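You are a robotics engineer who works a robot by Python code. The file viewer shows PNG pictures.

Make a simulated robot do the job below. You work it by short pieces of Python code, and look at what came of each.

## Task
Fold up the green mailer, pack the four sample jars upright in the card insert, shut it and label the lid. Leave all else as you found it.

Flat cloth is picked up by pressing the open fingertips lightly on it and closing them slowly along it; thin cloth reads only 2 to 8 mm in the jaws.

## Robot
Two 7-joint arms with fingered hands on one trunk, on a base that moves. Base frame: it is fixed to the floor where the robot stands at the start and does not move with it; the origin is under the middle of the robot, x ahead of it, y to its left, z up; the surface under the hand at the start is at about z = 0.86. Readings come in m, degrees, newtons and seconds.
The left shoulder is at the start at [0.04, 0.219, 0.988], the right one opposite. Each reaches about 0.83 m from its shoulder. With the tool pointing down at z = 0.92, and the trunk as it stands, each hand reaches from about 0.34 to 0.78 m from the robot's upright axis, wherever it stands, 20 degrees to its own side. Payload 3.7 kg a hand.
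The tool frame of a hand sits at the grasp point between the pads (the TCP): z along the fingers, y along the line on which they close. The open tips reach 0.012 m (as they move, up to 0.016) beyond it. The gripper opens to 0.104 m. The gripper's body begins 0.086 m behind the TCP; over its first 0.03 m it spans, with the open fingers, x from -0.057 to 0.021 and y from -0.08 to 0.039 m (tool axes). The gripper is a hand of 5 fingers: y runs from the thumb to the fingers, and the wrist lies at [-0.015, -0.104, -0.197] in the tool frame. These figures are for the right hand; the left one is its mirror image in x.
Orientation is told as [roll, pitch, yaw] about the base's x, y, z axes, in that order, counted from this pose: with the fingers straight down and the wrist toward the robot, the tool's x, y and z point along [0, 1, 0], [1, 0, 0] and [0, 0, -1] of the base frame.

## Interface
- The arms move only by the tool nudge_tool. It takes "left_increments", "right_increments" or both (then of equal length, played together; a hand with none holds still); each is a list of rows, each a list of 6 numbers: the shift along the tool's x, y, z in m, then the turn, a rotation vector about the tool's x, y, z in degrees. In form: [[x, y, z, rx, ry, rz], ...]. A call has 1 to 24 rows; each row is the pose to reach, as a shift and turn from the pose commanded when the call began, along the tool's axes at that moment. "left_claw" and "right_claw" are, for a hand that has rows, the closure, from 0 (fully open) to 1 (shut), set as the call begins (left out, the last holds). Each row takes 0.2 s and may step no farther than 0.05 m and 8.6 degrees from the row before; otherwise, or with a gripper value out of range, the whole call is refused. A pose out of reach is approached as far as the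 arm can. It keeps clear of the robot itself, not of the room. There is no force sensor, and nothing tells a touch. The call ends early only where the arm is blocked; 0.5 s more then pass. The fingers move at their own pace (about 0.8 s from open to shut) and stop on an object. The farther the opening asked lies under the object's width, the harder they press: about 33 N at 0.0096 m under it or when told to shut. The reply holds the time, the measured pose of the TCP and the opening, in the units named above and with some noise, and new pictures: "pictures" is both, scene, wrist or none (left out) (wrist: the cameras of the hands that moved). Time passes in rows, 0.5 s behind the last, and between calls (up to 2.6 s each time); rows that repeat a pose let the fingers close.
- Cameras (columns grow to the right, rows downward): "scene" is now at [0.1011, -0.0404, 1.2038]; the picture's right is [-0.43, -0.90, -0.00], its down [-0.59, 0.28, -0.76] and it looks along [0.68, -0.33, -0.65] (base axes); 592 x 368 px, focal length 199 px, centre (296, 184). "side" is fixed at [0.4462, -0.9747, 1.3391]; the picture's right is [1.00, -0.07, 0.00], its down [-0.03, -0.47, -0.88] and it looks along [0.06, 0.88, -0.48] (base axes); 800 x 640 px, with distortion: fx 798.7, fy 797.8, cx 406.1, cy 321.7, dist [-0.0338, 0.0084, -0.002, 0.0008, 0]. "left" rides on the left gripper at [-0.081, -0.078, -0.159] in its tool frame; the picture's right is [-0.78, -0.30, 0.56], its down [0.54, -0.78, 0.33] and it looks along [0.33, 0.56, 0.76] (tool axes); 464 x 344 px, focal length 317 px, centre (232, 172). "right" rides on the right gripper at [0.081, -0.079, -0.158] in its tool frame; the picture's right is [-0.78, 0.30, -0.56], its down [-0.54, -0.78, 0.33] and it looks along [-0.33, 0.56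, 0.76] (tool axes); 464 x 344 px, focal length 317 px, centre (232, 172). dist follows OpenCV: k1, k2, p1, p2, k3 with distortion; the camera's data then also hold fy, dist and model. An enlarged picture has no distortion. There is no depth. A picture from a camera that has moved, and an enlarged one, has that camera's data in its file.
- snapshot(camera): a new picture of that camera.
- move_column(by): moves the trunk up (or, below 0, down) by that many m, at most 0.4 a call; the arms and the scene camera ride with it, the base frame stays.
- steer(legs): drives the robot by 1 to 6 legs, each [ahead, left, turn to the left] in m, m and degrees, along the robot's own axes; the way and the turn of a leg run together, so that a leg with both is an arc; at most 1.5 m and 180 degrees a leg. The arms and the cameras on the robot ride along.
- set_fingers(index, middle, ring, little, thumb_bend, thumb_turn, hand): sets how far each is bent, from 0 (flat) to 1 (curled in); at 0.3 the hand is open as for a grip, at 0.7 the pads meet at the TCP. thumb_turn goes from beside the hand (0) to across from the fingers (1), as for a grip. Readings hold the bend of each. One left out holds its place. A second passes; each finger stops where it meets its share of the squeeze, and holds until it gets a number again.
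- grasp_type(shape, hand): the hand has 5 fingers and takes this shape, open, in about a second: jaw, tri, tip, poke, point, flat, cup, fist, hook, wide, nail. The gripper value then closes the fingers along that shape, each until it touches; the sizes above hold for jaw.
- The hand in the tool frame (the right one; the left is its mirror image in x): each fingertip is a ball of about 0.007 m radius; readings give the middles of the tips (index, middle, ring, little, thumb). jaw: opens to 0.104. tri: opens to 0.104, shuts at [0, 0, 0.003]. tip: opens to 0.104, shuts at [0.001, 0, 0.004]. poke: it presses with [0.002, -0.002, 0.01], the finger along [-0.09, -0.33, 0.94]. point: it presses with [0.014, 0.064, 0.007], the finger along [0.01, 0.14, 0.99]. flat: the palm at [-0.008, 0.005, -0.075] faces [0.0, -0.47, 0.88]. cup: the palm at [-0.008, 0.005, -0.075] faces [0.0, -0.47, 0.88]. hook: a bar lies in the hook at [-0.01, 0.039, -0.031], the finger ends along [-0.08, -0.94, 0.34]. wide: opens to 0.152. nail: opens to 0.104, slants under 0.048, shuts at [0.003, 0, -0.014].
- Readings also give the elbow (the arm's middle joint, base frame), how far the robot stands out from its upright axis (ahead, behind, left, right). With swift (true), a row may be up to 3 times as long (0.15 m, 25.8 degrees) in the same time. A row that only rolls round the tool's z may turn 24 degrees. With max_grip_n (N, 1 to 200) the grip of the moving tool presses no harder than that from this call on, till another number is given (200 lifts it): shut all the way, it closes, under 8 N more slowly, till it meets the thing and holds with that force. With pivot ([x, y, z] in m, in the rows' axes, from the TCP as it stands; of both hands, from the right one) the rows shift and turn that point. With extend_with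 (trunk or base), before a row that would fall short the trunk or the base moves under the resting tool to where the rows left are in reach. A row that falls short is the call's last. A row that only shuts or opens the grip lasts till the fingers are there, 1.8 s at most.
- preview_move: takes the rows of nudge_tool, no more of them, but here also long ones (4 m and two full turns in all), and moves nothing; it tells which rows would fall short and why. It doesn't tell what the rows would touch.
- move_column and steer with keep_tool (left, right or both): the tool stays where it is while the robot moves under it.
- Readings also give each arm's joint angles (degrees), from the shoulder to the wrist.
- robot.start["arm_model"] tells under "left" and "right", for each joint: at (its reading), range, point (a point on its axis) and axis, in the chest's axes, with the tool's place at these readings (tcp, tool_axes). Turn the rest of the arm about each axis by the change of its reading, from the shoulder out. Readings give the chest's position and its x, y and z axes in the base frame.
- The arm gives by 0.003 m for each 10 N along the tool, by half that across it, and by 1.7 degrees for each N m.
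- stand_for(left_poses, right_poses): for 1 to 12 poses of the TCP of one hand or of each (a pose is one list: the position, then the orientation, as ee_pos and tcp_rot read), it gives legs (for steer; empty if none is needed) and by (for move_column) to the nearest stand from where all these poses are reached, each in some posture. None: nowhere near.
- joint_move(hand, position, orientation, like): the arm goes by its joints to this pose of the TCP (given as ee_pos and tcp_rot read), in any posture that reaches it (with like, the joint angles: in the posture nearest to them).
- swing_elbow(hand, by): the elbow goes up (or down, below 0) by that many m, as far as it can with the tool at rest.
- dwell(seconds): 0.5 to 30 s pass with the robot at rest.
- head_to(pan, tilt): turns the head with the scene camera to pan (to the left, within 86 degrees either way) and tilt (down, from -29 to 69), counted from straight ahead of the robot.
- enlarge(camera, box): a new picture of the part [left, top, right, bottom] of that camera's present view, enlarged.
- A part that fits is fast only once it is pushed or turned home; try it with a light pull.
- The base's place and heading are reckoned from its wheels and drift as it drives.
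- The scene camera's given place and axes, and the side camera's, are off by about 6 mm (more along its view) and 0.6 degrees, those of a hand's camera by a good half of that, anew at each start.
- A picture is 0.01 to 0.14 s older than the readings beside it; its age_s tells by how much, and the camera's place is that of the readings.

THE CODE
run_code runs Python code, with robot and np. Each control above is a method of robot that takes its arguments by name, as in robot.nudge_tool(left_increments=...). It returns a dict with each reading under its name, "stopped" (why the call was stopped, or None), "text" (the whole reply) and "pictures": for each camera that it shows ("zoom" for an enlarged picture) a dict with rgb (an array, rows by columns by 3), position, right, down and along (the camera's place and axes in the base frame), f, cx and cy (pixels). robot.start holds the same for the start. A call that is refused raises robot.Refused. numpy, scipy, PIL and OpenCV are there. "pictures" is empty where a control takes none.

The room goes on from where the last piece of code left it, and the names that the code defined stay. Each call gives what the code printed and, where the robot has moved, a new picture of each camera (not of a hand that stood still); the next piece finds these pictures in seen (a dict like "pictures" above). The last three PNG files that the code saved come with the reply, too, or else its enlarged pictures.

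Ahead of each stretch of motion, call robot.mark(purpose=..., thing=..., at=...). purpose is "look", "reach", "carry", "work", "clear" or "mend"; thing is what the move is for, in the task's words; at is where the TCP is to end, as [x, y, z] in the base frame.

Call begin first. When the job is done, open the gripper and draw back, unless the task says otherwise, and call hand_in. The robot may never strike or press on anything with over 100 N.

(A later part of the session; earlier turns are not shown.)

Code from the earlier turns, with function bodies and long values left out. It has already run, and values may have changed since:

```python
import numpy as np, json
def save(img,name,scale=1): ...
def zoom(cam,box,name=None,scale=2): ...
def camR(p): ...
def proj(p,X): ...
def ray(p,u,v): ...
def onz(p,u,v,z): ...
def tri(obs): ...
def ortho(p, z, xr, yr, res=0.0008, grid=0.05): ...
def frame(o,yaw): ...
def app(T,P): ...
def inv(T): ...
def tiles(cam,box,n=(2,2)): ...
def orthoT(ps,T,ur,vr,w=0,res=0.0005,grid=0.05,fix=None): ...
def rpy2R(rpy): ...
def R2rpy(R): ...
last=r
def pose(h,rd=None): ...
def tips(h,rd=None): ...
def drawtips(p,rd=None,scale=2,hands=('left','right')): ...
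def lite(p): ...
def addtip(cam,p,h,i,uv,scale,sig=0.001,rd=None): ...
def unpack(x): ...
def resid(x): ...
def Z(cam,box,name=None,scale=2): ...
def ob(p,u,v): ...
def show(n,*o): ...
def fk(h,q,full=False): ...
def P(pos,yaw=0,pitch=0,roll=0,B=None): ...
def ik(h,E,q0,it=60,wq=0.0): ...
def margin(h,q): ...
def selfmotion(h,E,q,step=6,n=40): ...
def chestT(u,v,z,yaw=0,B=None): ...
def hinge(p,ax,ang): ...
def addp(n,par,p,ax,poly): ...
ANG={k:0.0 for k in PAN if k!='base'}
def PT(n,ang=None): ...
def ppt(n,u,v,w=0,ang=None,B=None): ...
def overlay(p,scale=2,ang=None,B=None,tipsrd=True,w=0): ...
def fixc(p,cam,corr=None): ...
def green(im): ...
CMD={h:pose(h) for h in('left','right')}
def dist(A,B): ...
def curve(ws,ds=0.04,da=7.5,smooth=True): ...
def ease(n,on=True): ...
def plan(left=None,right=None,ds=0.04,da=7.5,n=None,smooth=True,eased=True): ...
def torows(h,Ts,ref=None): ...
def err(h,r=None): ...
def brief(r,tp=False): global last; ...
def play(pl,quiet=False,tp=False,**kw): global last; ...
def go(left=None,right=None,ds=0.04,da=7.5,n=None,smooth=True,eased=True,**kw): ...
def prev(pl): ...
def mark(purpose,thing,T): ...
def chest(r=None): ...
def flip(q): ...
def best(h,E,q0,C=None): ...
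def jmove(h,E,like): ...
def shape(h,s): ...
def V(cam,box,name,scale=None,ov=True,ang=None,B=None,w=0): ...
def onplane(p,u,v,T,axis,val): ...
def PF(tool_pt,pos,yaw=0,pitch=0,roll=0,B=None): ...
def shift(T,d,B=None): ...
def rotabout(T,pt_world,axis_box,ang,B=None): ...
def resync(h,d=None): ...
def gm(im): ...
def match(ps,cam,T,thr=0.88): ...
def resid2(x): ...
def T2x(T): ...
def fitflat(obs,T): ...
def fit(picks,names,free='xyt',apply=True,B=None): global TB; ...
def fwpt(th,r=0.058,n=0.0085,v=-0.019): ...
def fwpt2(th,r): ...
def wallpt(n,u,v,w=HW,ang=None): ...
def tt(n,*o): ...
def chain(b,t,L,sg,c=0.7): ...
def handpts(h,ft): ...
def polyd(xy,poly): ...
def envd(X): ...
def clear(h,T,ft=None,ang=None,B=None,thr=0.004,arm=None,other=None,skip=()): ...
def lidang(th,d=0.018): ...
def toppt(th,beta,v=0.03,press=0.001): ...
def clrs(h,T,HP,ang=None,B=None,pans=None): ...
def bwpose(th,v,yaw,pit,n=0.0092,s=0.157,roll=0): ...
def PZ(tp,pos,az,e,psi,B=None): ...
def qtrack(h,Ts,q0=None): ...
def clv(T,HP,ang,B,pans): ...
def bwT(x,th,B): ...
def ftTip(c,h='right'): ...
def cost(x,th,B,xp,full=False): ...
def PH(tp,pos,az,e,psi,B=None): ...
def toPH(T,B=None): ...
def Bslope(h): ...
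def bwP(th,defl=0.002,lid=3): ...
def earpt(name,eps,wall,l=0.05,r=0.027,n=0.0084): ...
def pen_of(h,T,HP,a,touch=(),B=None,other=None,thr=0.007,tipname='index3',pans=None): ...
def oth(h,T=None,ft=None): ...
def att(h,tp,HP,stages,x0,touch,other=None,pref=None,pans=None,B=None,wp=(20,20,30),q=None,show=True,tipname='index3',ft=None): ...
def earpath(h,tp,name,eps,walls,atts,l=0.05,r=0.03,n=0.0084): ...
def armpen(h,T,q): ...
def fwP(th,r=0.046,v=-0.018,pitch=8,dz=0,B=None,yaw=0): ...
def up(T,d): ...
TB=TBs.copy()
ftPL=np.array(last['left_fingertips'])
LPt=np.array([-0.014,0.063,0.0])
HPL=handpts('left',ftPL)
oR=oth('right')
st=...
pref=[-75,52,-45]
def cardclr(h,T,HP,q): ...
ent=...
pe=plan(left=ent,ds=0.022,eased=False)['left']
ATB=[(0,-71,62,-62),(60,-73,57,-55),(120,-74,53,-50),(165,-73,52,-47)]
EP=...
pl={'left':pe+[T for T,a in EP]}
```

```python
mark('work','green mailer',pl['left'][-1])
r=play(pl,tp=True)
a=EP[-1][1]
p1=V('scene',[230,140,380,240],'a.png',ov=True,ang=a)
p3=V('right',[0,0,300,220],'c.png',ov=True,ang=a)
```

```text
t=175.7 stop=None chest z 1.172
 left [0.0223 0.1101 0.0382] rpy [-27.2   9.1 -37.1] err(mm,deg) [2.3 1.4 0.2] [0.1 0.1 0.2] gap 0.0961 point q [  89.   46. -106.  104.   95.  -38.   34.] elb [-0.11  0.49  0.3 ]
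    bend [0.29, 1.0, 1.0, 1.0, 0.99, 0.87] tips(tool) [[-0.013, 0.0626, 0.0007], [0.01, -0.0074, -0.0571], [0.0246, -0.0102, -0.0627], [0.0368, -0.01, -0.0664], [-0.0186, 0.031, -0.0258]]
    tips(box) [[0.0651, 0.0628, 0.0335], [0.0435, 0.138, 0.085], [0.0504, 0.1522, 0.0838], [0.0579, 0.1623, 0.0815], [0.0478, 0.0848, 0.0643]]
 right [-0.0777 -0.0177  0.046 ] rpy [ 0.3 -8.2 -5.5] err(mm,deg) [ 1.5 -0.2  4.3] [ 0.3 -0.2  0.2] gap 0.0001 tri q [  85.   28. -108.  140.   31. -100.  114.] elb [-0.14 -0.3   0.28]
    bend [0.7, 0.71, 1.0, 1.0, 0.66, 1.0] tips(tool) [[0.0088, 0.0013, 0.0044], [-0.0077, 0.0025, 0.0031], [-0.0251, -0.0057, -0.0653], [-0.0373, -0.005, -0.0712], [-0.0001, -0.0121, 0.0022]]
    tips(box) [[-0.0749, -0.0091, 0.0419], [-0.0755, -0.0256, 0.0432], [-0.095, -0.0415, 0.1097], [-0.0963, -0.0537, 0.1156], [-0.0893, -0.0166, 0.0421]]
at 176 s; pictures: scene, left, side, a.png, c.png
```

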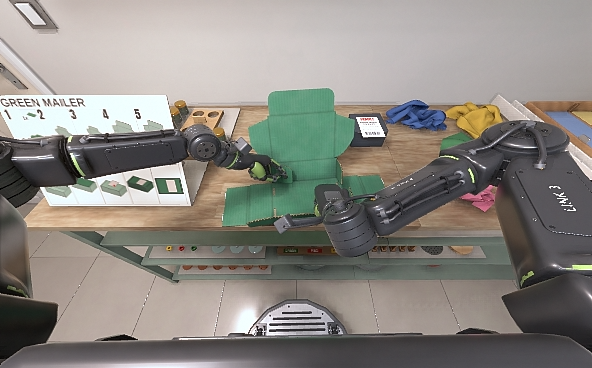

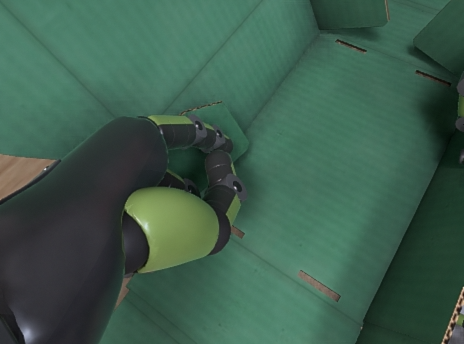

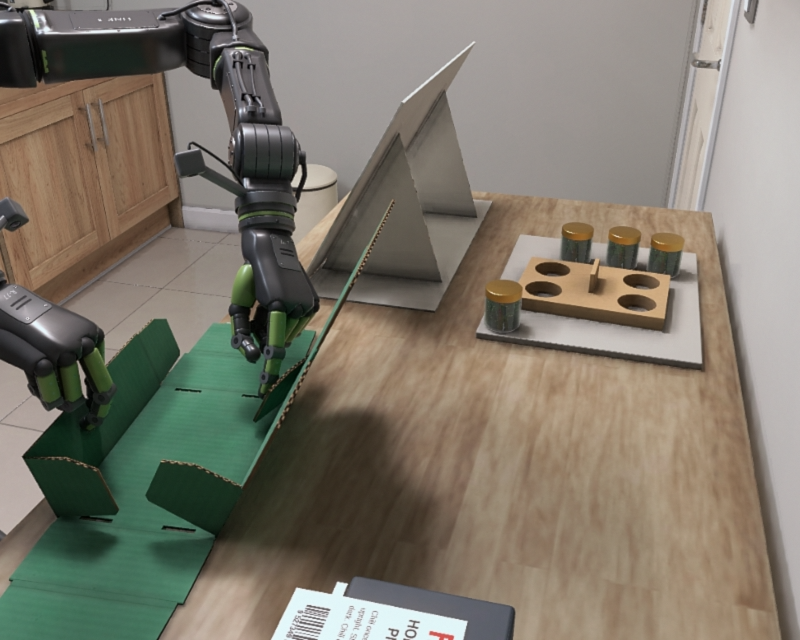

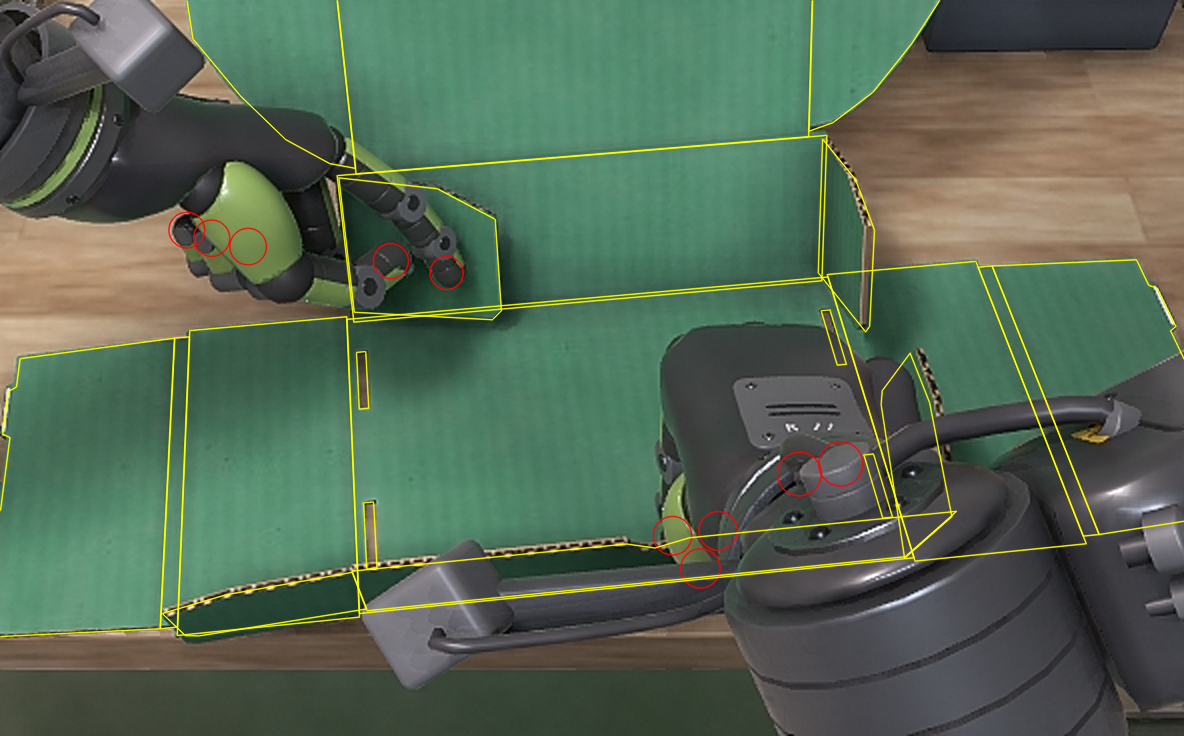

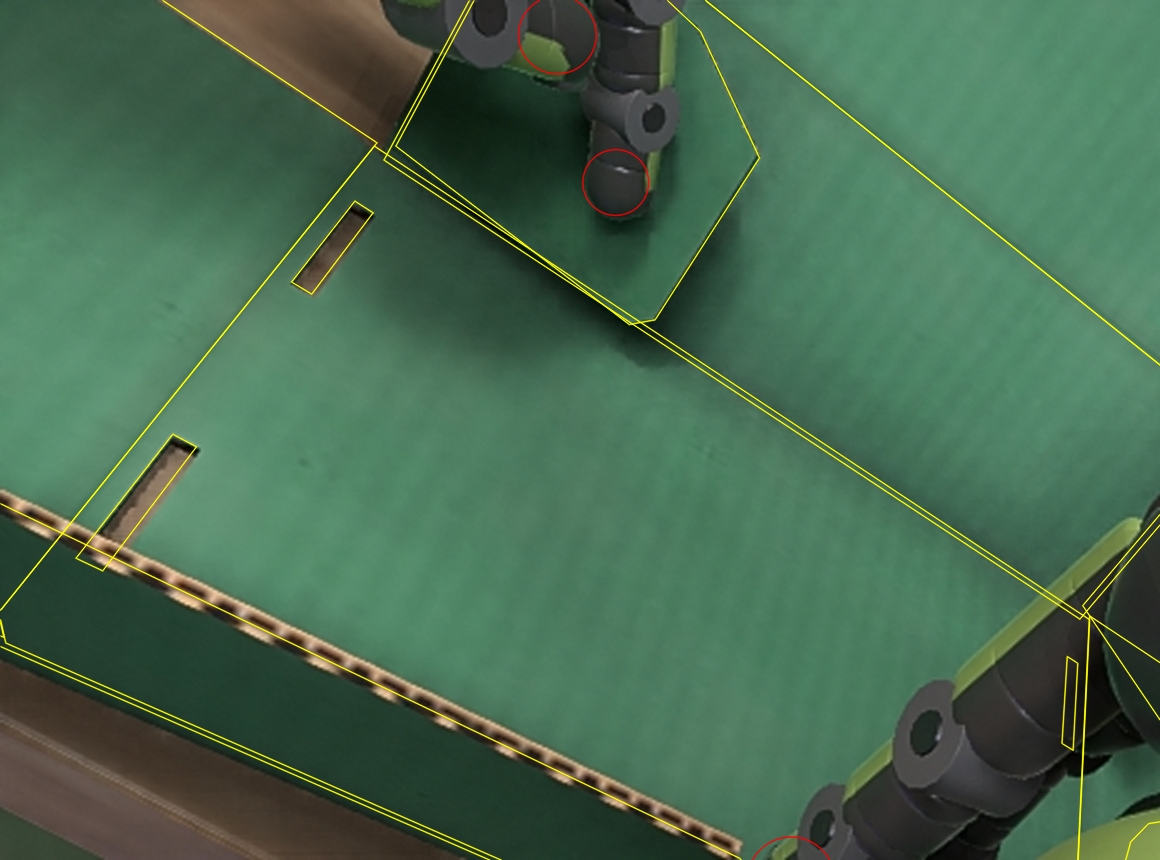

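```python
back=[T for T,a in earpath('left',LPt,'beL',[142,120,98],63,ATB,l=0.05,r=0.03)]
W=back+[PH(LPt,[0.012,0.14,0.052],-72,48,-38),PH(LPt,[-0.04,0.185,0.058],-68,41,-20),PH(LPt,[-0.087,0.196,0.049],-64,35,-6),PH(LPt,[-0.103,0.173,0.035],-61,32,0)]
pe=plan(left=W,ds=0.025,da=8)['left']
ATF=[(0,-61,32,0),(60,-67,33,0),(120,-71,35,-3),(165,-77,38,-4)]
EP=earpath('left',LPt,'feL',[-9,3,20,40,60,80,100,120,138,153,162],74.5,ATF,l=[(-9,0.056),(3,0.052),(60,0.05),(160,0.048)],r=0.034)
pl={'left':pe+[T for T,a in EP]};ANG.update(beL=88)
for T,a,(q,e) in zip(pl['left'],[{}]*len(pe)+[a for T,a in EP],qtrack('left',pl['left'])): print(np.round(app(inv(TB)@T,LPt),3),np.round(q),cardclr('left',T,HPL,q),clear('left',T,ftPL,ang=a,arm=q,thr=0.004,other=('right',pose('right'),None)))
print(clear('right',pose('right'),None,ang={'feL':162},thr=0.02,skip=('fw','base')))
prev(pl)
```

```text
[0.056 0.066 0.04 ] [  90.   47. -106.  106.   94.  -39.   35.] 87 beL:middle1+2,middle2+3,thumb2-0,thumb3-1
[0.044 0.084 0.046] [  92.   50. -106.  110.   95.  -40.   36.] 90 beL:index1-0,index2-3,thumb3-0
[0.04  0.107 0.049] [  92.   54. -106.  111.   96.  -42.   35.] 87 beL:index2-1,index3-7
[0.027 0.124 0.051] [  91.   60. -106.  115.   96.  -39.   26.] 89 
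[0.012 0.14  0.052] [  89.   65. -106.  118.   97.  -36.   16.] 83 
[-0.005  0.159  0.054] [  88.   71. -106.  122.   97.  -34.    8.] 76 
[-0.023  0.176  0.057] [  87.   77. -106.  125.   98.  -31.   -2.] 73 
[-0.044  0.186  0.058] [  85.   83. -107.  129.   98.  -28.  -11.] 82 
[-0.071  0.194  0.054] [  82.   89. -109.  134.   96.  -22.  -20.] 100 
[-0.091  0.195  0.047] [  79.   92. -112.  136.   93.  -15.  -27.] 113 
[-0.1    0.182  0.039] [  77.   91. -115.  139.   68.  -10.   -7.] 125 
[-0.103  0.173  0.035] [  75.   89. -115.  139.   44.   -9.   15.] 132 
[-0.097  0.159  0.027] [  69.   84. -110.  138.   26.  -11.   33.] 133 feL:index2-3,index3-2
[-0.086  0.157  0.03 ] [  74.   83. -112.  137.   33.  -10.   28.] 127 feL:index2-1,index3-0
[-0.071  0.156  0.034] [  86.   81. -123.  134.   52.   -9.   12.] 117 feL:index2+1,index3+0
[-0.056  0.149  0.038] [  98.   76. -132.  131.   67.   -7.    1.] 112 feL:index2+4,index3+0
[-0.043  0.137  0.042] [ 103.   70. -136.  128.   74.   -5.   -3.] 111 feL:index3+0
[-0.035  0.122  0.044] [ 102.   66. -134.  126.   74.   -5.   -1.] 114 feL:index3+0
[-0.033  0.105  0.045] [  97.   64. -127.  125.   71.   -9.    5.] 118 feL:index3+0
[-0.036  0.088  0.044] [  94.   61. -123.  125.   67.  -11.   10.] 120 feL:index3+0
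[-0.044  0.075  0.042] [  93.   59. -121.  125.   67.  -13.   12.] 124 feL:index3+0
[-0.053  0.066  0.039] [  94.   57. -122.  125.   67.  -14.   12.] 128 feL:index3-0
[-0.059  0.062  0.037] [  94.   55. -123.  125.   69.  -14.   11.] 130 fw:thumb3+4; feL:index3+0,thumb3+2

23 rows; every row is in reach
left fingertips at the last pose, as now bent (base frame): [[0.236, -0.269, 0.901], [0.257, -0.186, 0.938], [0.272, -0.181, 0.942], [0.284, -0.179, 0.946], [0.23, -0.232, 0.919]]
at 176 s; pictures: scene, side
```

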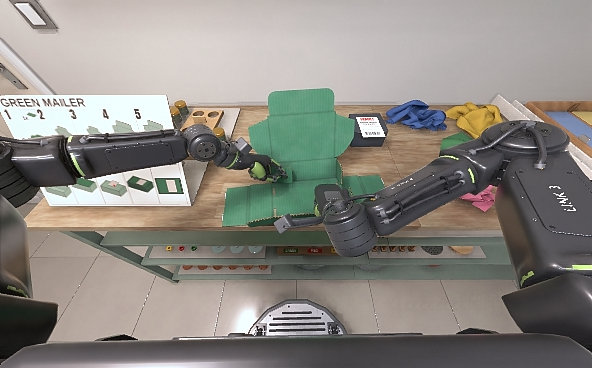

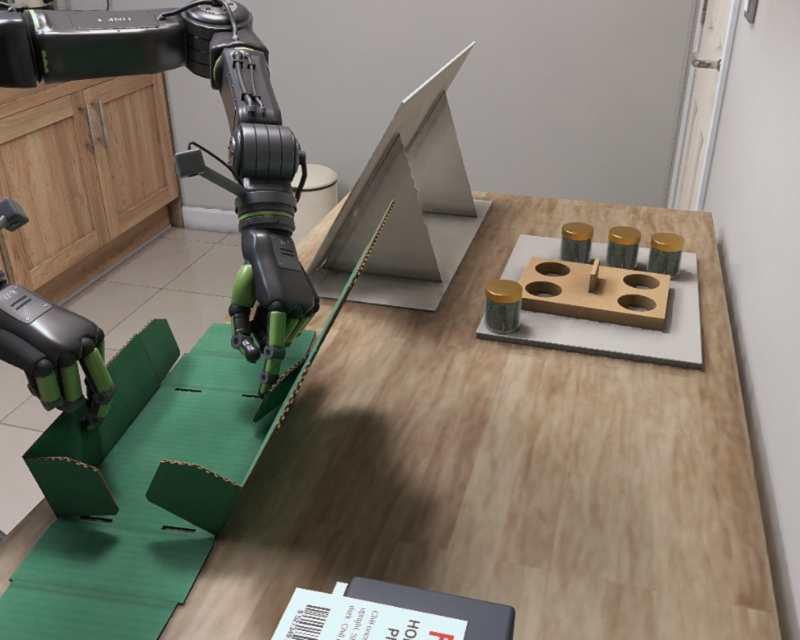

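```python
st=[earpt('feL',e,74.5,l,r) for e,l,r in [(-9,0.06,0.037),(3,0.055,0.037),(30,0.052,0.036),(60,0.05,0.034),(120,0.05,0.034),(162,0.048,0.034)]]
for pref in ([-55,52,0],[-60,52,20]):
    xs=att('left',LPt,HPL,st,pref,('feL',),oR,pref=np.array(pref),pans=['beL','swL','iwL','feL','fw','base'],ft=ftPL,wp=(14,6,25))
```

```text
{'feL': -9, 'fw': 74} [-0.099  0.163  0.03 ] [-50.  45.  24.] [  92.   78. -121.  144.   40.  -35.   17.] IK0.018 feL:index2-0,index3+0
{'feL': 3, 'fw': 74} [-0.087  0.16   0.033] [-50.  46.  30.] [  93.   75. -118.  144.   42.  -39.   14.] IK0.012 feL:index2+0,index3+0
{'feL': 30, 'fw': 74} [-0.063  0.154  0.038] [-52.  48.  26.] [  95.   71. -116.  142.   47.  -41.   15.]  feL:index2+1,index3-0
{'feL': 60, 'fw': 74} [-0.043  0.137  0.042] [-53.  50.  20.] [  97.   65. -115.  137.   54.  -42.   19.]  feL:index2+1,index3+0
{'feL': 120, 'fw': 74} [-0.035  0.087  0.044] [-54.  52.  15.] [  95.   53. -111.  134.   53.  -47.   32.]  feL:index2+2,index3+0
{'feL': 162, 'fw': 74} [-0.059  0.062  0.037] [-75.  53.  20.] [ 102.   46. -118.  125.   76.  -34.   -5.]  feL:index2+2,index3+0
{'feL': -9, 'fw': 74} [-0.099  0.163  0.03 ] [-57.  49.  36.] [  97.   74. -120.  144.   51.  -38.   -4.] IK0.004 feL:index2+0,index3+0
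{'feL': 3, 'fw': 74} [-0.087  0.16   0.033] [-57.  49.  39.] [  99.   72. -120.  143.   52.  -39.   -6.]  feL:index2+1,index3+0
{'feL': 30, 'fw': 74} [-0.063  0.154  0.038] [-58.  51.  36.] [ 101.   68. -119.  138.   61.  -39.   -8.]  feL:index2+1,index3-0
{'feL': 60, 'fw': 74} [-0.043  0.137  0.042] [-59.  52.  32.] [ 101.   62. -117.  133.   64.  -39.   -4.]  feL:index2+1,index3+0
{'feL': 120, 'fw': 74} [-0.035  0.087  0.044] [-59.  52.  29.] [  99.   51. -114.  130.   61.  -42.    9.]  feL:index2+1,index3+0
{'feL': 162, 'fw': 74} [-0.059  0.062  0.037] [-72.  54.  31.] [ 101.   45. -116.  126.   71.  -37.   -8.]  feL:index2+1,index3+0
at 176 s; pictures: none, as the robot has not moved
```

```python
for pref in ([-70,48,45],[-66,46,30]):
    xs=att('left',LPt,HPL,st,pref,('feL',),oR,pref=np.array(pref),pans=['beL','swL','iwL','feL','fw','base'],ft=ftPL,wp=(5,5,25))
```

```text
{'feL': -9, 'fw': 74} [-0.099  0.163  0.03 ] [-70.  48.  48.] [  96.   74. -117.  138.   72.  -34.  -44.]  feL:index2+1,index3+0
{'feL': 3, 'fw': 74} [-0.087  0.16   0.033] [-70.  48.  47.] [  97.   72. -116.  136.   75.  -34.  -45.]  feL:index2+1,index3+0
{'feL': 30, 'fw': 74} [-0.063  0.154  0.038] [-70.  48.  46.] [  98.   69. -115.  132.   80.  -34.  -47.]  feL:index2+3,index3-0
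{'feL': 60, 'fw': 74} [-0.043  0.137  0.042] [-70.  48.  46.] [  98.   64. -114.  128.   81.  -33.  -45.]  feL:index2+4,index3+0
{'feL': 120, 'fw': 74} [-0.035  0.087  0.044] [-70.  48.  46.] [  97.   53. -112.  125.   74.  -34.  -31.]  feL:index2+2,index3+0
{'feL': 162, 'fw': 74} [-0.059  0.062  0.037] [-72.  49.  33.] [  93.   50. -110.  128.   67.  -36.  -12.]  feL:index2+0,index3+0
{'feL': -9, 'fw': 74} [-0.099  0.163  0.03 ] [-65.  45.  39.] [  96.   77. -120.  141.   62.  -30.  -27.]  feL:index2+1,index3+0
{'feL': 3, 'fw': 74} [-0.087  0.16   0.033] [-66.  45.  39.] [  97.   75. -120.  138.   66.  -30.  -28.]  feL:index2+1,index3+0
{'feL': 30, 'fw': 74} [-0.063  0.154  0.038] [-66.  46.  37.] [  99.   71. -119.  134.   72.  -31.  -29.]  feL:index2+2,index3-0
{'feL': 60, 'fw': 74} [-0.043  0.137  0.042] [-66.  46.  35.] [  99.   66. -117.  130.   73.  -30.  -26.]  feL:index2+3,index3+0
{'feL': 120, 'fw': 74} [-0.035  0.087  0.044] [-66.  46.  34.] [  96.   55. -114.  128.   64.  -32.  -10.]  feL:index2+2,index3+0
{'feL': 162, 'fw': 74} [-0.059  0.062  0.037] [-70.  49.  35.] [  97.   49. -113.  128.   64.  -35.   -9.]  feL:index2-0,index3+0
at 176 s; pictures: none, as the robot has not moved
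```

```python
W=back+[PH(LPt,[0.015,0.14,0.054],-72,51,-28),PH(LPt,[-0.04,0.185,0.06],-70,49,5),PH(LPt,[-0.087,0.197,0.052],-69,47,32),PH(LPt,[-0.104,0.178,0.037],-68,47,43)]
pe=plan(left=W,ds=0.025,da=8)['left']
ATF=[(0,-68,47,44),(60,-68,47,40),(120,-69,47,34),(165,-73,48,28)]
EP=earpath('left',LPt,'feL',[-9,3,20,40,60,80,100,120,138,153,162],74.5,ATF,l=[(-9,0.058),(3,0.054),(60,0.05),(160,0.048)],r=[(0,0.037),(60,0.035)])
pl={'left':pe+[T for T,a in EP]}
bad=False
for T,a,(q,e) in zip(pl['left'],[{}]*len(pe)+[a for T,a in EP],qtrack('left',pl['left'])): print(np.round(app(inv(TB)@T,LPt),3),np.round(q),cardclr('left',T,HPL,q),clear('left',T,ftPL,ang=a,arm=q,thr=0.004,other=('right',pose('right'),None)))
prev(pl)
```

```text
[0.055 0.067 0.04 ] [  90.   47. -106.  106.   94.  -39.   35.] 87 beL:middle1+3,middle2+4,thumb2+1,thumb3-1
[0.043 0.087 0.047] [  92.   51. -106.  110.   95.  -40.   35.] 90 beL:index1+0,index2-5,index3+3,thumb3+1
[0.038 0.11  0.049] [  92.   55. -106.  112.   96.  -42.   33.] 87 beL:index2+2,index3-5
[0.03  0.123 0.051] [  92.   58. -106.  114.   96.  -41.   24.] 88 
[0.021 0.134 0.053] [  92.   61. -106.  115.   96.  -41.   14.] 89 
[0.01  0.145 0.055] [  92.   64. -105.  117.   96.  -41.    5.] 86 
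[-0.003  0.159  0.057] [  92.   68. -105.  120.   96.  -41.   -4.] 85 
[-0.017  0.172  0.059] [  92.   71. -105.  122.   96.  -41.  -13.] 87 
[-0.032  0.182  0.06 ] [  92.   74. -105.  125.   96.  -41.  -21.] 89 
[-0.047  0.187  0.059] [  92.   77. -105.  128.   94.  -41.  -28.] 97 
[-0.062  0.191  0.057] [  91.   79. -105.  131.   92.  -40.  -35.] 106 
[-0.076  0.195  0.055] [  91.   82. -106.  134.   90.  -39.  -42.] 116 
[-0.089  0.197  0.051] [  90.   83. -106.  136.   88.  -38.  -48.] 127 
[-0.099  0.185  0.042] [  89.   82. -107.  139.   80.  -36.  -46.] 142 
[-0.104  0.178  0.037] [  88.   80. -108.  140.   75.  -36.  -44.] 150 
[-0.098  0.161  0.03 ] [  87.   76. -108.  139.   69.  -35.  -38.] 156 feL:index2+0,index3-0
[-0.087  0.159  0.033] [  88.   74. -107.  137.   71.  -35.  -39.] 151 feL:index2+1,index3-0
[-0.072  0.158  0.036] [  89.   72. -107.  134.   75.  -35.  -40.] 144 feL:index2+2,index3+0
[-0.056  0.15   0.04 ] [  90.   70. -106.  131.   77.  -36.  -40.] 142 feL:index2+3,index3+0
[-0.043  0.137  0.043] [  90.   66. -105.  129.   77.  -36.  -37.] 139 feL:index2+3,index3+0
[-0.035  0.122  0.045] [  90.   63. -105.  127.   76.  -36.  -33.] 141 feL:index2+3,index3+0
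[-0.033  0.105  0.046] [  89.   59. -104.  126.   74.  -37.  -27.] 144 feL:index2+3,index3+0
[-0.036  0.088  0.045] [  88.   57. -103.  126.   71.  -37.  -21.] 150 feL:index2+2,index3+0
[-0.044  0.075  0.043] [  88.   54. -103.  127.   69.  -38.  -17.] 156 feL:index2+2,index3-0
[-0.053  0.066  0.04 ] [  87.   53. -103.  127.   68.  -39.  -14.] 160 feL:index2+1,index3-0
[-0.059  0.062  0.038] [  87.   52. -103.  127.   68.  -39.  -13.] 163 feL:index2+1,index3+0
26 rows; every row is in reach
left fingertips at the last pose, as now bent (base frame): [[0.235, -0.269, 0.903], [0.26, -0.203, 0.963], [0.273, -0.204, 0.974], [0.283, -0.207, 0.982], [0.233, -0.234, 0.925]]
at 176 s; pictures: scene, side
```

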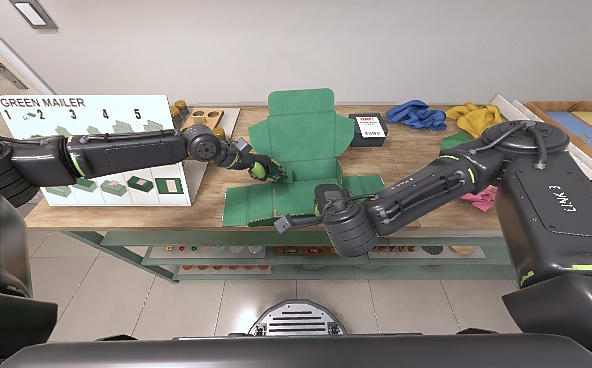

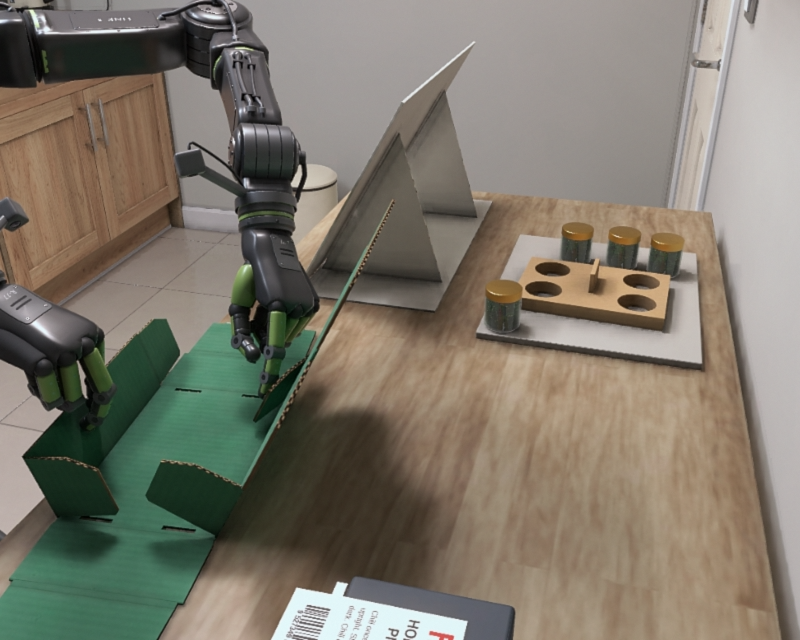

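```python
robot.dwell(seconds=2)
mark('reach','green mailer',pl['left'][14])
r=play({'left':pl['left'][:15]})
mark('work','green mailer',pl['left'][-1])
r=play({'left':pl['left'][15:]},tp=True)
a=EP[-1][1]
p1=V('scene',[230,140,380,240],'a.png',ov=True,ang=a)
p3=V('right',[0,0,330,260],'c.png',ov=True,ang=a)
```

```text
t=181.3 stop=None chest z 1.170
 left [-0.0791  0.2373  0.0486] rpy [  27.9    3.1 -100.6] err(mm,deg) [1.2 0.1 1.5] [-0.2 -0.1 -0.1] gap 0.0958 point q [  86.   81. -104.  140.   76.  -37.  -45.] elb [-0.27  0.6   0.3 ]
 right [-0.0801 -0.0187  0.045 ] rpy [ 0.2 -8.4 -5.5] err(mm,deg) [-1.  -1.3  3.3] [ 0.2 -0.4  0.2] gap 0.0001 tri q [  86.   28. -107.  140.   31. -100.  114.] elb [-0.14 -0.3   0.28]
t=184.0 stop=None chest z 1.169
 left [-0.0395  0.1239  0.0451] rpy [ 18.7  -0.5 -94.6] err(mm,deg) [1.2 0.1 2.7] [-0.1 -0.1  0.1] gap 0.0000 point q [  88.   53. -103.  128.   69.  -39.  -13.] elb [-0.14  0.52  0.29]
    bend [0.28, 1.0, 1.0, 1.0, 0.99, 0.87] tips(tool) [[-0.0141, 0.0639, -0.0007], [0.01, -0.0074, -0.0571], [0.0246, -0.0102, -0.0627], [0.0368, -0.01, -0.0664], [-0.0186, 0.031, -0.0258]]
    tips(box) [[-0.0582, 0.0612, 0.0418], [-0.0477, 0.1325, 0.1023], [-0.0355, 0.1344, 0.1123], [-0.0252, 0.1334, 0.1197], [-0.0678, 0.0952, 0.0638]]
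 right [-0.0772 -0.0175  0.0443] rpy [ 0.2 -8.4 -5.5] err(mm,deg) [ 1.9 -0.1  2.6] [ 0.2 -0.4  0.2] gap 0.0001 tri q [  86.   28. -108.  140.   31. -100.  114.] elb [-0.14 -0.3   0.28]
    bend [0.7, 0.71, 1.0, 1.0, 0.67, 1.0] tips(tool) [[0.0073, 0.0023, 0.004], [-0.0075, 0.0018, 0.0035], [-0.0251, -0.0057, -0.0653], [-0.0373, -0.005, -0.0712], [0.0009, -0.0109, 0.0029]]
    tips(box) [[-0.0737, -0.0105, 0.0407], [-0.0756, -0.0252, 0.0411], [-0.0947, -0.0413, 0.108], [-0.0961, -0.0534, 0.1139], [-0.0874, -0.0156, 0.0398]]
at 184 s; pictures: scene, left, side, a.png, c.png
```

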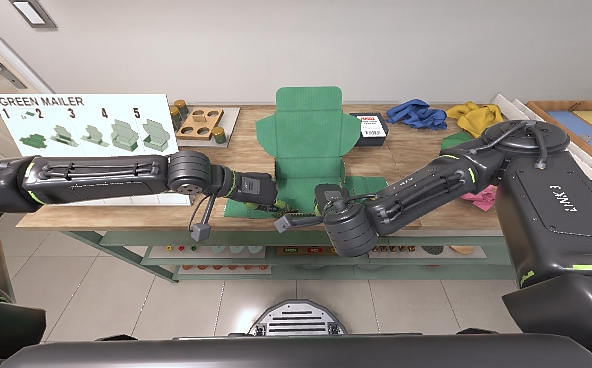

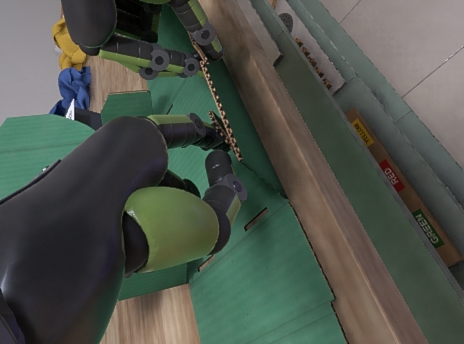

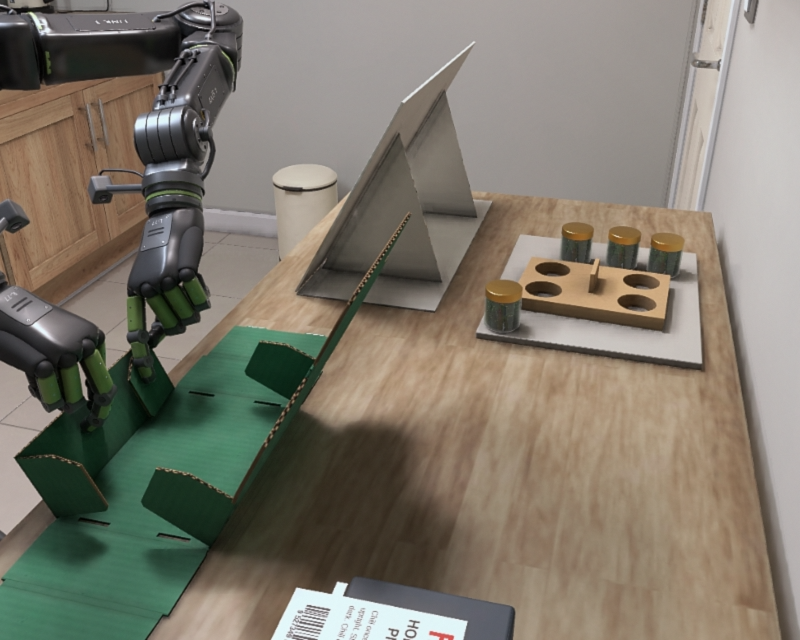

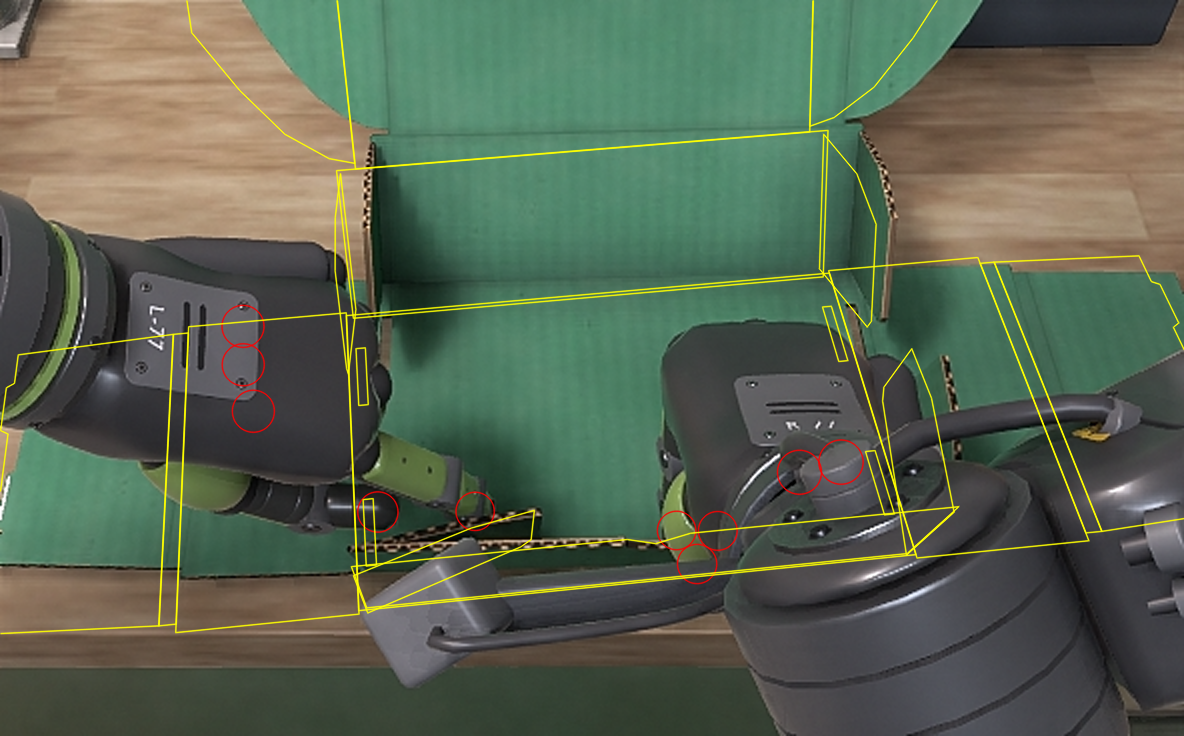

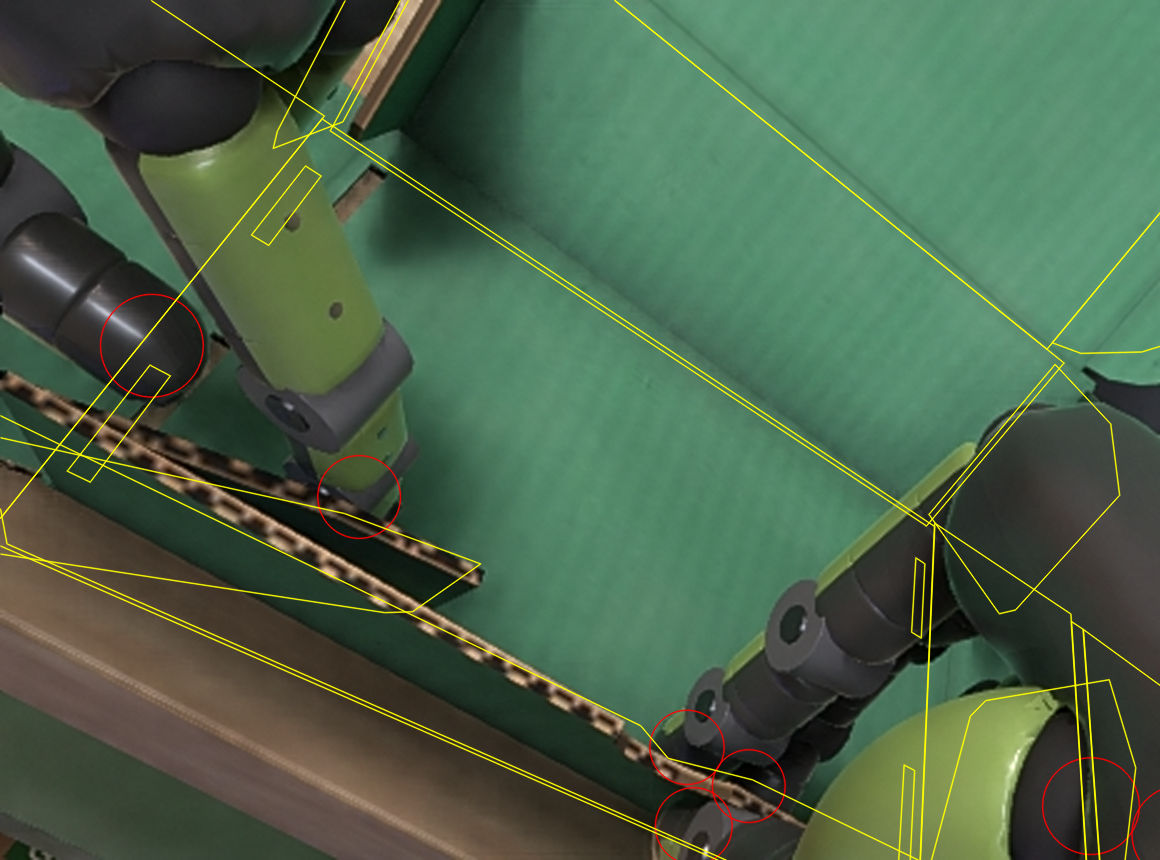

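```python
p2=V('side',[0,300,420,640],'b.png',ov=False)
p4=V('left',[100,0,464,344],'c.png',ov=False)
```

```text
at 184 s; pictures: b.png, c.png
```

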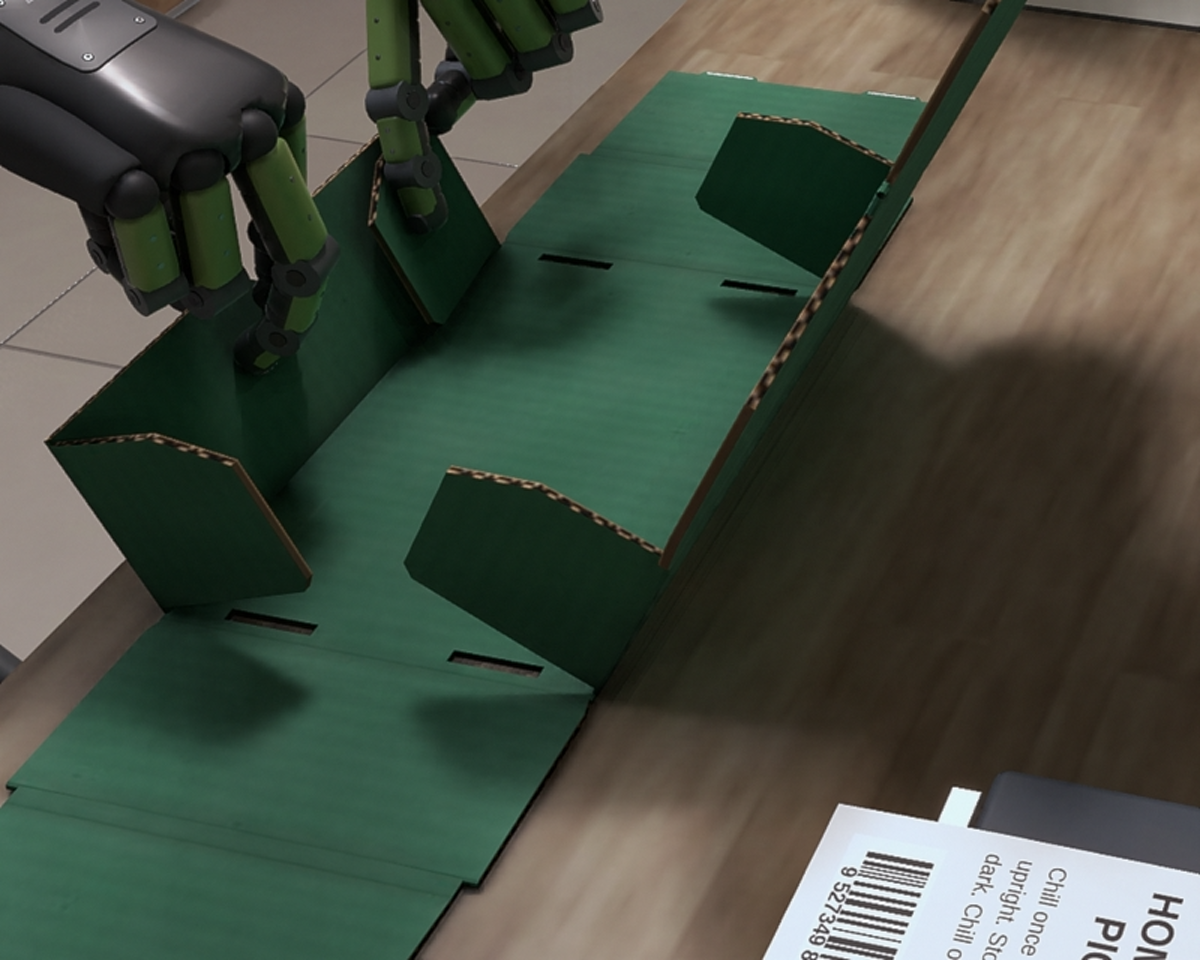

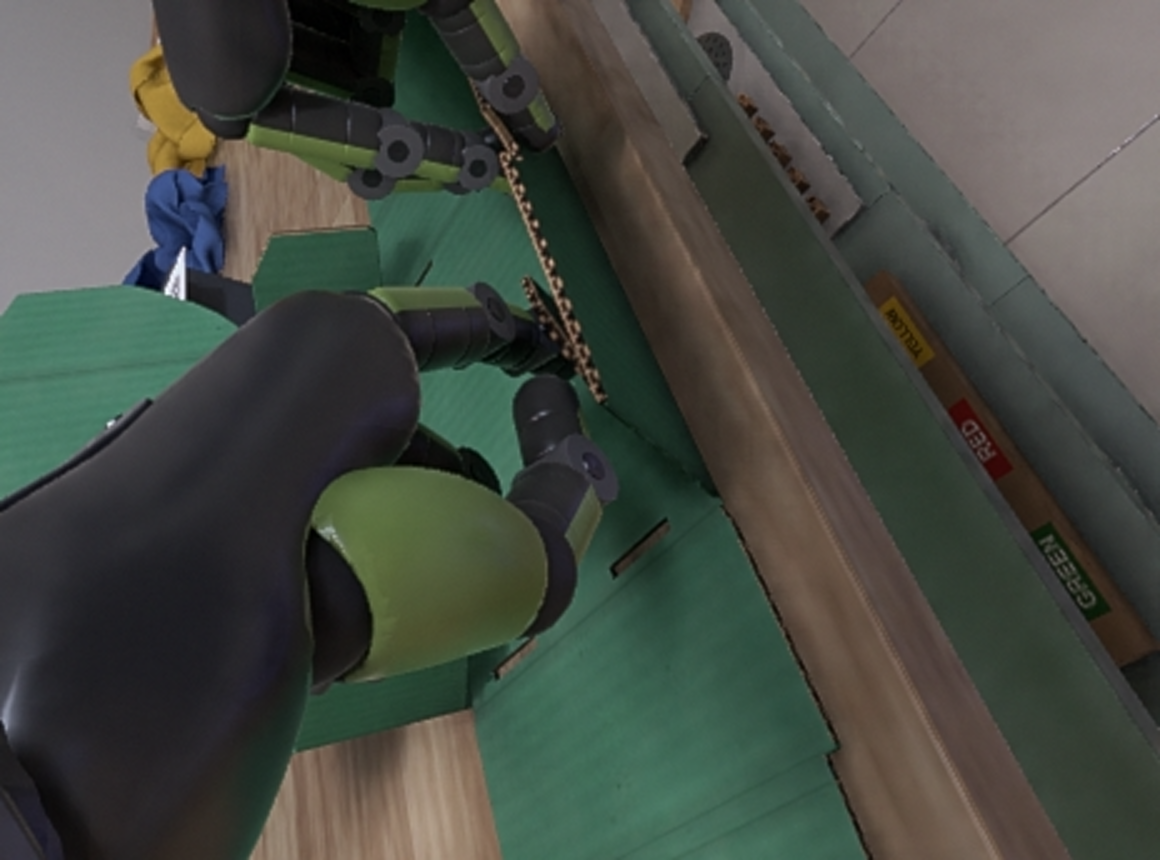

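```python
ANG.update(feL=165)
pk=[(p2,495,663,'base',0.038,-0.1021,0),(p2,272,621,'base',-0.038,-0.1021,0),(p2,759,288,'base',0.038,0.1021,0),(p2,576,261,'base',-0.038,0.1021,0),(p2,669,71,'iwL',-0.0659,0.2493,0),(p2,479,883,'swR',0.0732,-0.1768,0),(p2,7,787,'swR',-0.0732,-0.1768,0),(p2,581,153,'swL',-0.0732,0.1768,0),
(p4,641,548,'base',-0.038,0.1021,0),(p4,838,750,'swL',-0.0732,0.1768,0),
(p2,47,443,'fw',-0.1397,-0.1051,-0.0014),(p2,664,556,'bw',0.1399,-0.1051,-0.0014),(p4,604,402,'fw',-0.1397,0.1051,-0.0014),
(p2,235,461,'feR',-0.1217,-0.1726,-0.0014),(p2,449,469,'beR',0.1217,-0.1726,-0.0014),(p2,739,115,'beL',0.1217,0.1726,-0.0014),(p2,371,222,'feL',-0.1217,0.1726,-0.0014),
(p1,945,356,'feR',-0.1217,-0.1726,-0.0014),(p1,893,216,'beR',0.1217,-0.1726,-0.0014),(p1,368,228,'beL',0.1217,0.1726,-0.0014),(p1,540,512,'feL',-0.1217,0.1726,-0.0014),(p3,481,578,'feL',-0.1217,0.1726,-0.0014)]
fit(pk,['fw','bw','feL','feR','beR','beL'])
save(overlay(p1,2),'a.png');save(overlay(p2,1.5),'b.png')
brief(last,True)
```

```text
base {'x': np.float64(0.0085), 'y': np.float64(-0.0067), 't': np.float64(-4.8125)} in TW [-0.053  -0.0506  0.6235] {'fw': 67.4, 'bw': 61.3, 'feL': 168.7, 'feR': 84.6, 'beR': 91.0, 'beL': 92.3} res mm [ 0.2  0.2 -0.4  0.   0.4 -0.3  0.  -0.3  0.7  0.6 -0.1 -0.6 -0.  -1.8 -0.  -0.4 -0.1 -0.8 -0.6 -2.4  0.3 -1.3  3.6  0.  -0.1 -1.4 -0.4  0.6  0.4  0.2  0.2
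 -0.   0.2  0.9 -0.7  0.6  0.1  0.8  0.1  0.6 -0.4  0.6  0.4 -0.3]
t=184.0 stop=None chest z 1.169
 left [-0.0588  0.1261  0.0451] rpy [ 18.7  -0.5 -89.8] err(mm,deg) [1.1 0.2 2.7] [-0.1 -0.1  0.1] gap 0.0000 point q [  88.   53. -103.  128.   69.  -39.  -13.] elb [-0.19  0.51  0.29]
    bend [0.28, 1.0, 1.0, 1.0, 0.99, 0.87] tips(tool) [[-0.0141, 0.0639, -0.0007], [0.01, -0.0074, -0.0571], [0.0246, -0.0102, -0.0627], [0.0368, -0.01, -0.0664], [-0.0186, 0.031, -0.0258]]
    tips(box) [[-0.0722, 0.0621, 0.0418], [-0.0676, 0.1339, 0.1023], [-0.0556, 0.1369, 0.1123], [-0.0452, 0.1368, 0.1197], [-0.0846, 0.0952, 0.0638]]
 right [-0.0845 -0.018   0.0443] rpy [ 0.2 -8.4 -0.7] err(mm,deg) [1.9 0.1 2.6] [ 0.2 -0.4  0.2] gap 0.0001 tri q [  86.   28. -108.  140.   31. -100.  114.] elb [-0.12 -0.3   0.28]
    bend [0.7, 0.71, 1.0, 1.0, 0.67, 1.0] tips(tool) [[0.0073, 0.0023, 0.004], [-0.0075, 0.0018, 0.0035], [-0.0251, -0.0057, -0.0653], [-0.0373, -0.005, -0.0712], [0.0009, -0.0109, 0.0029]]
    tips(box) [[-0.0815, -0.0107, 0.0407], [-0.0823, -0.0255, 0.0411], [-0.0999, -0.0431, 0.108], [-0.1003, -0.0553, 0.1139], [-0.0948, -0.0169, 0.0398]]
at 184 s; pictures: a.png, b.png
```

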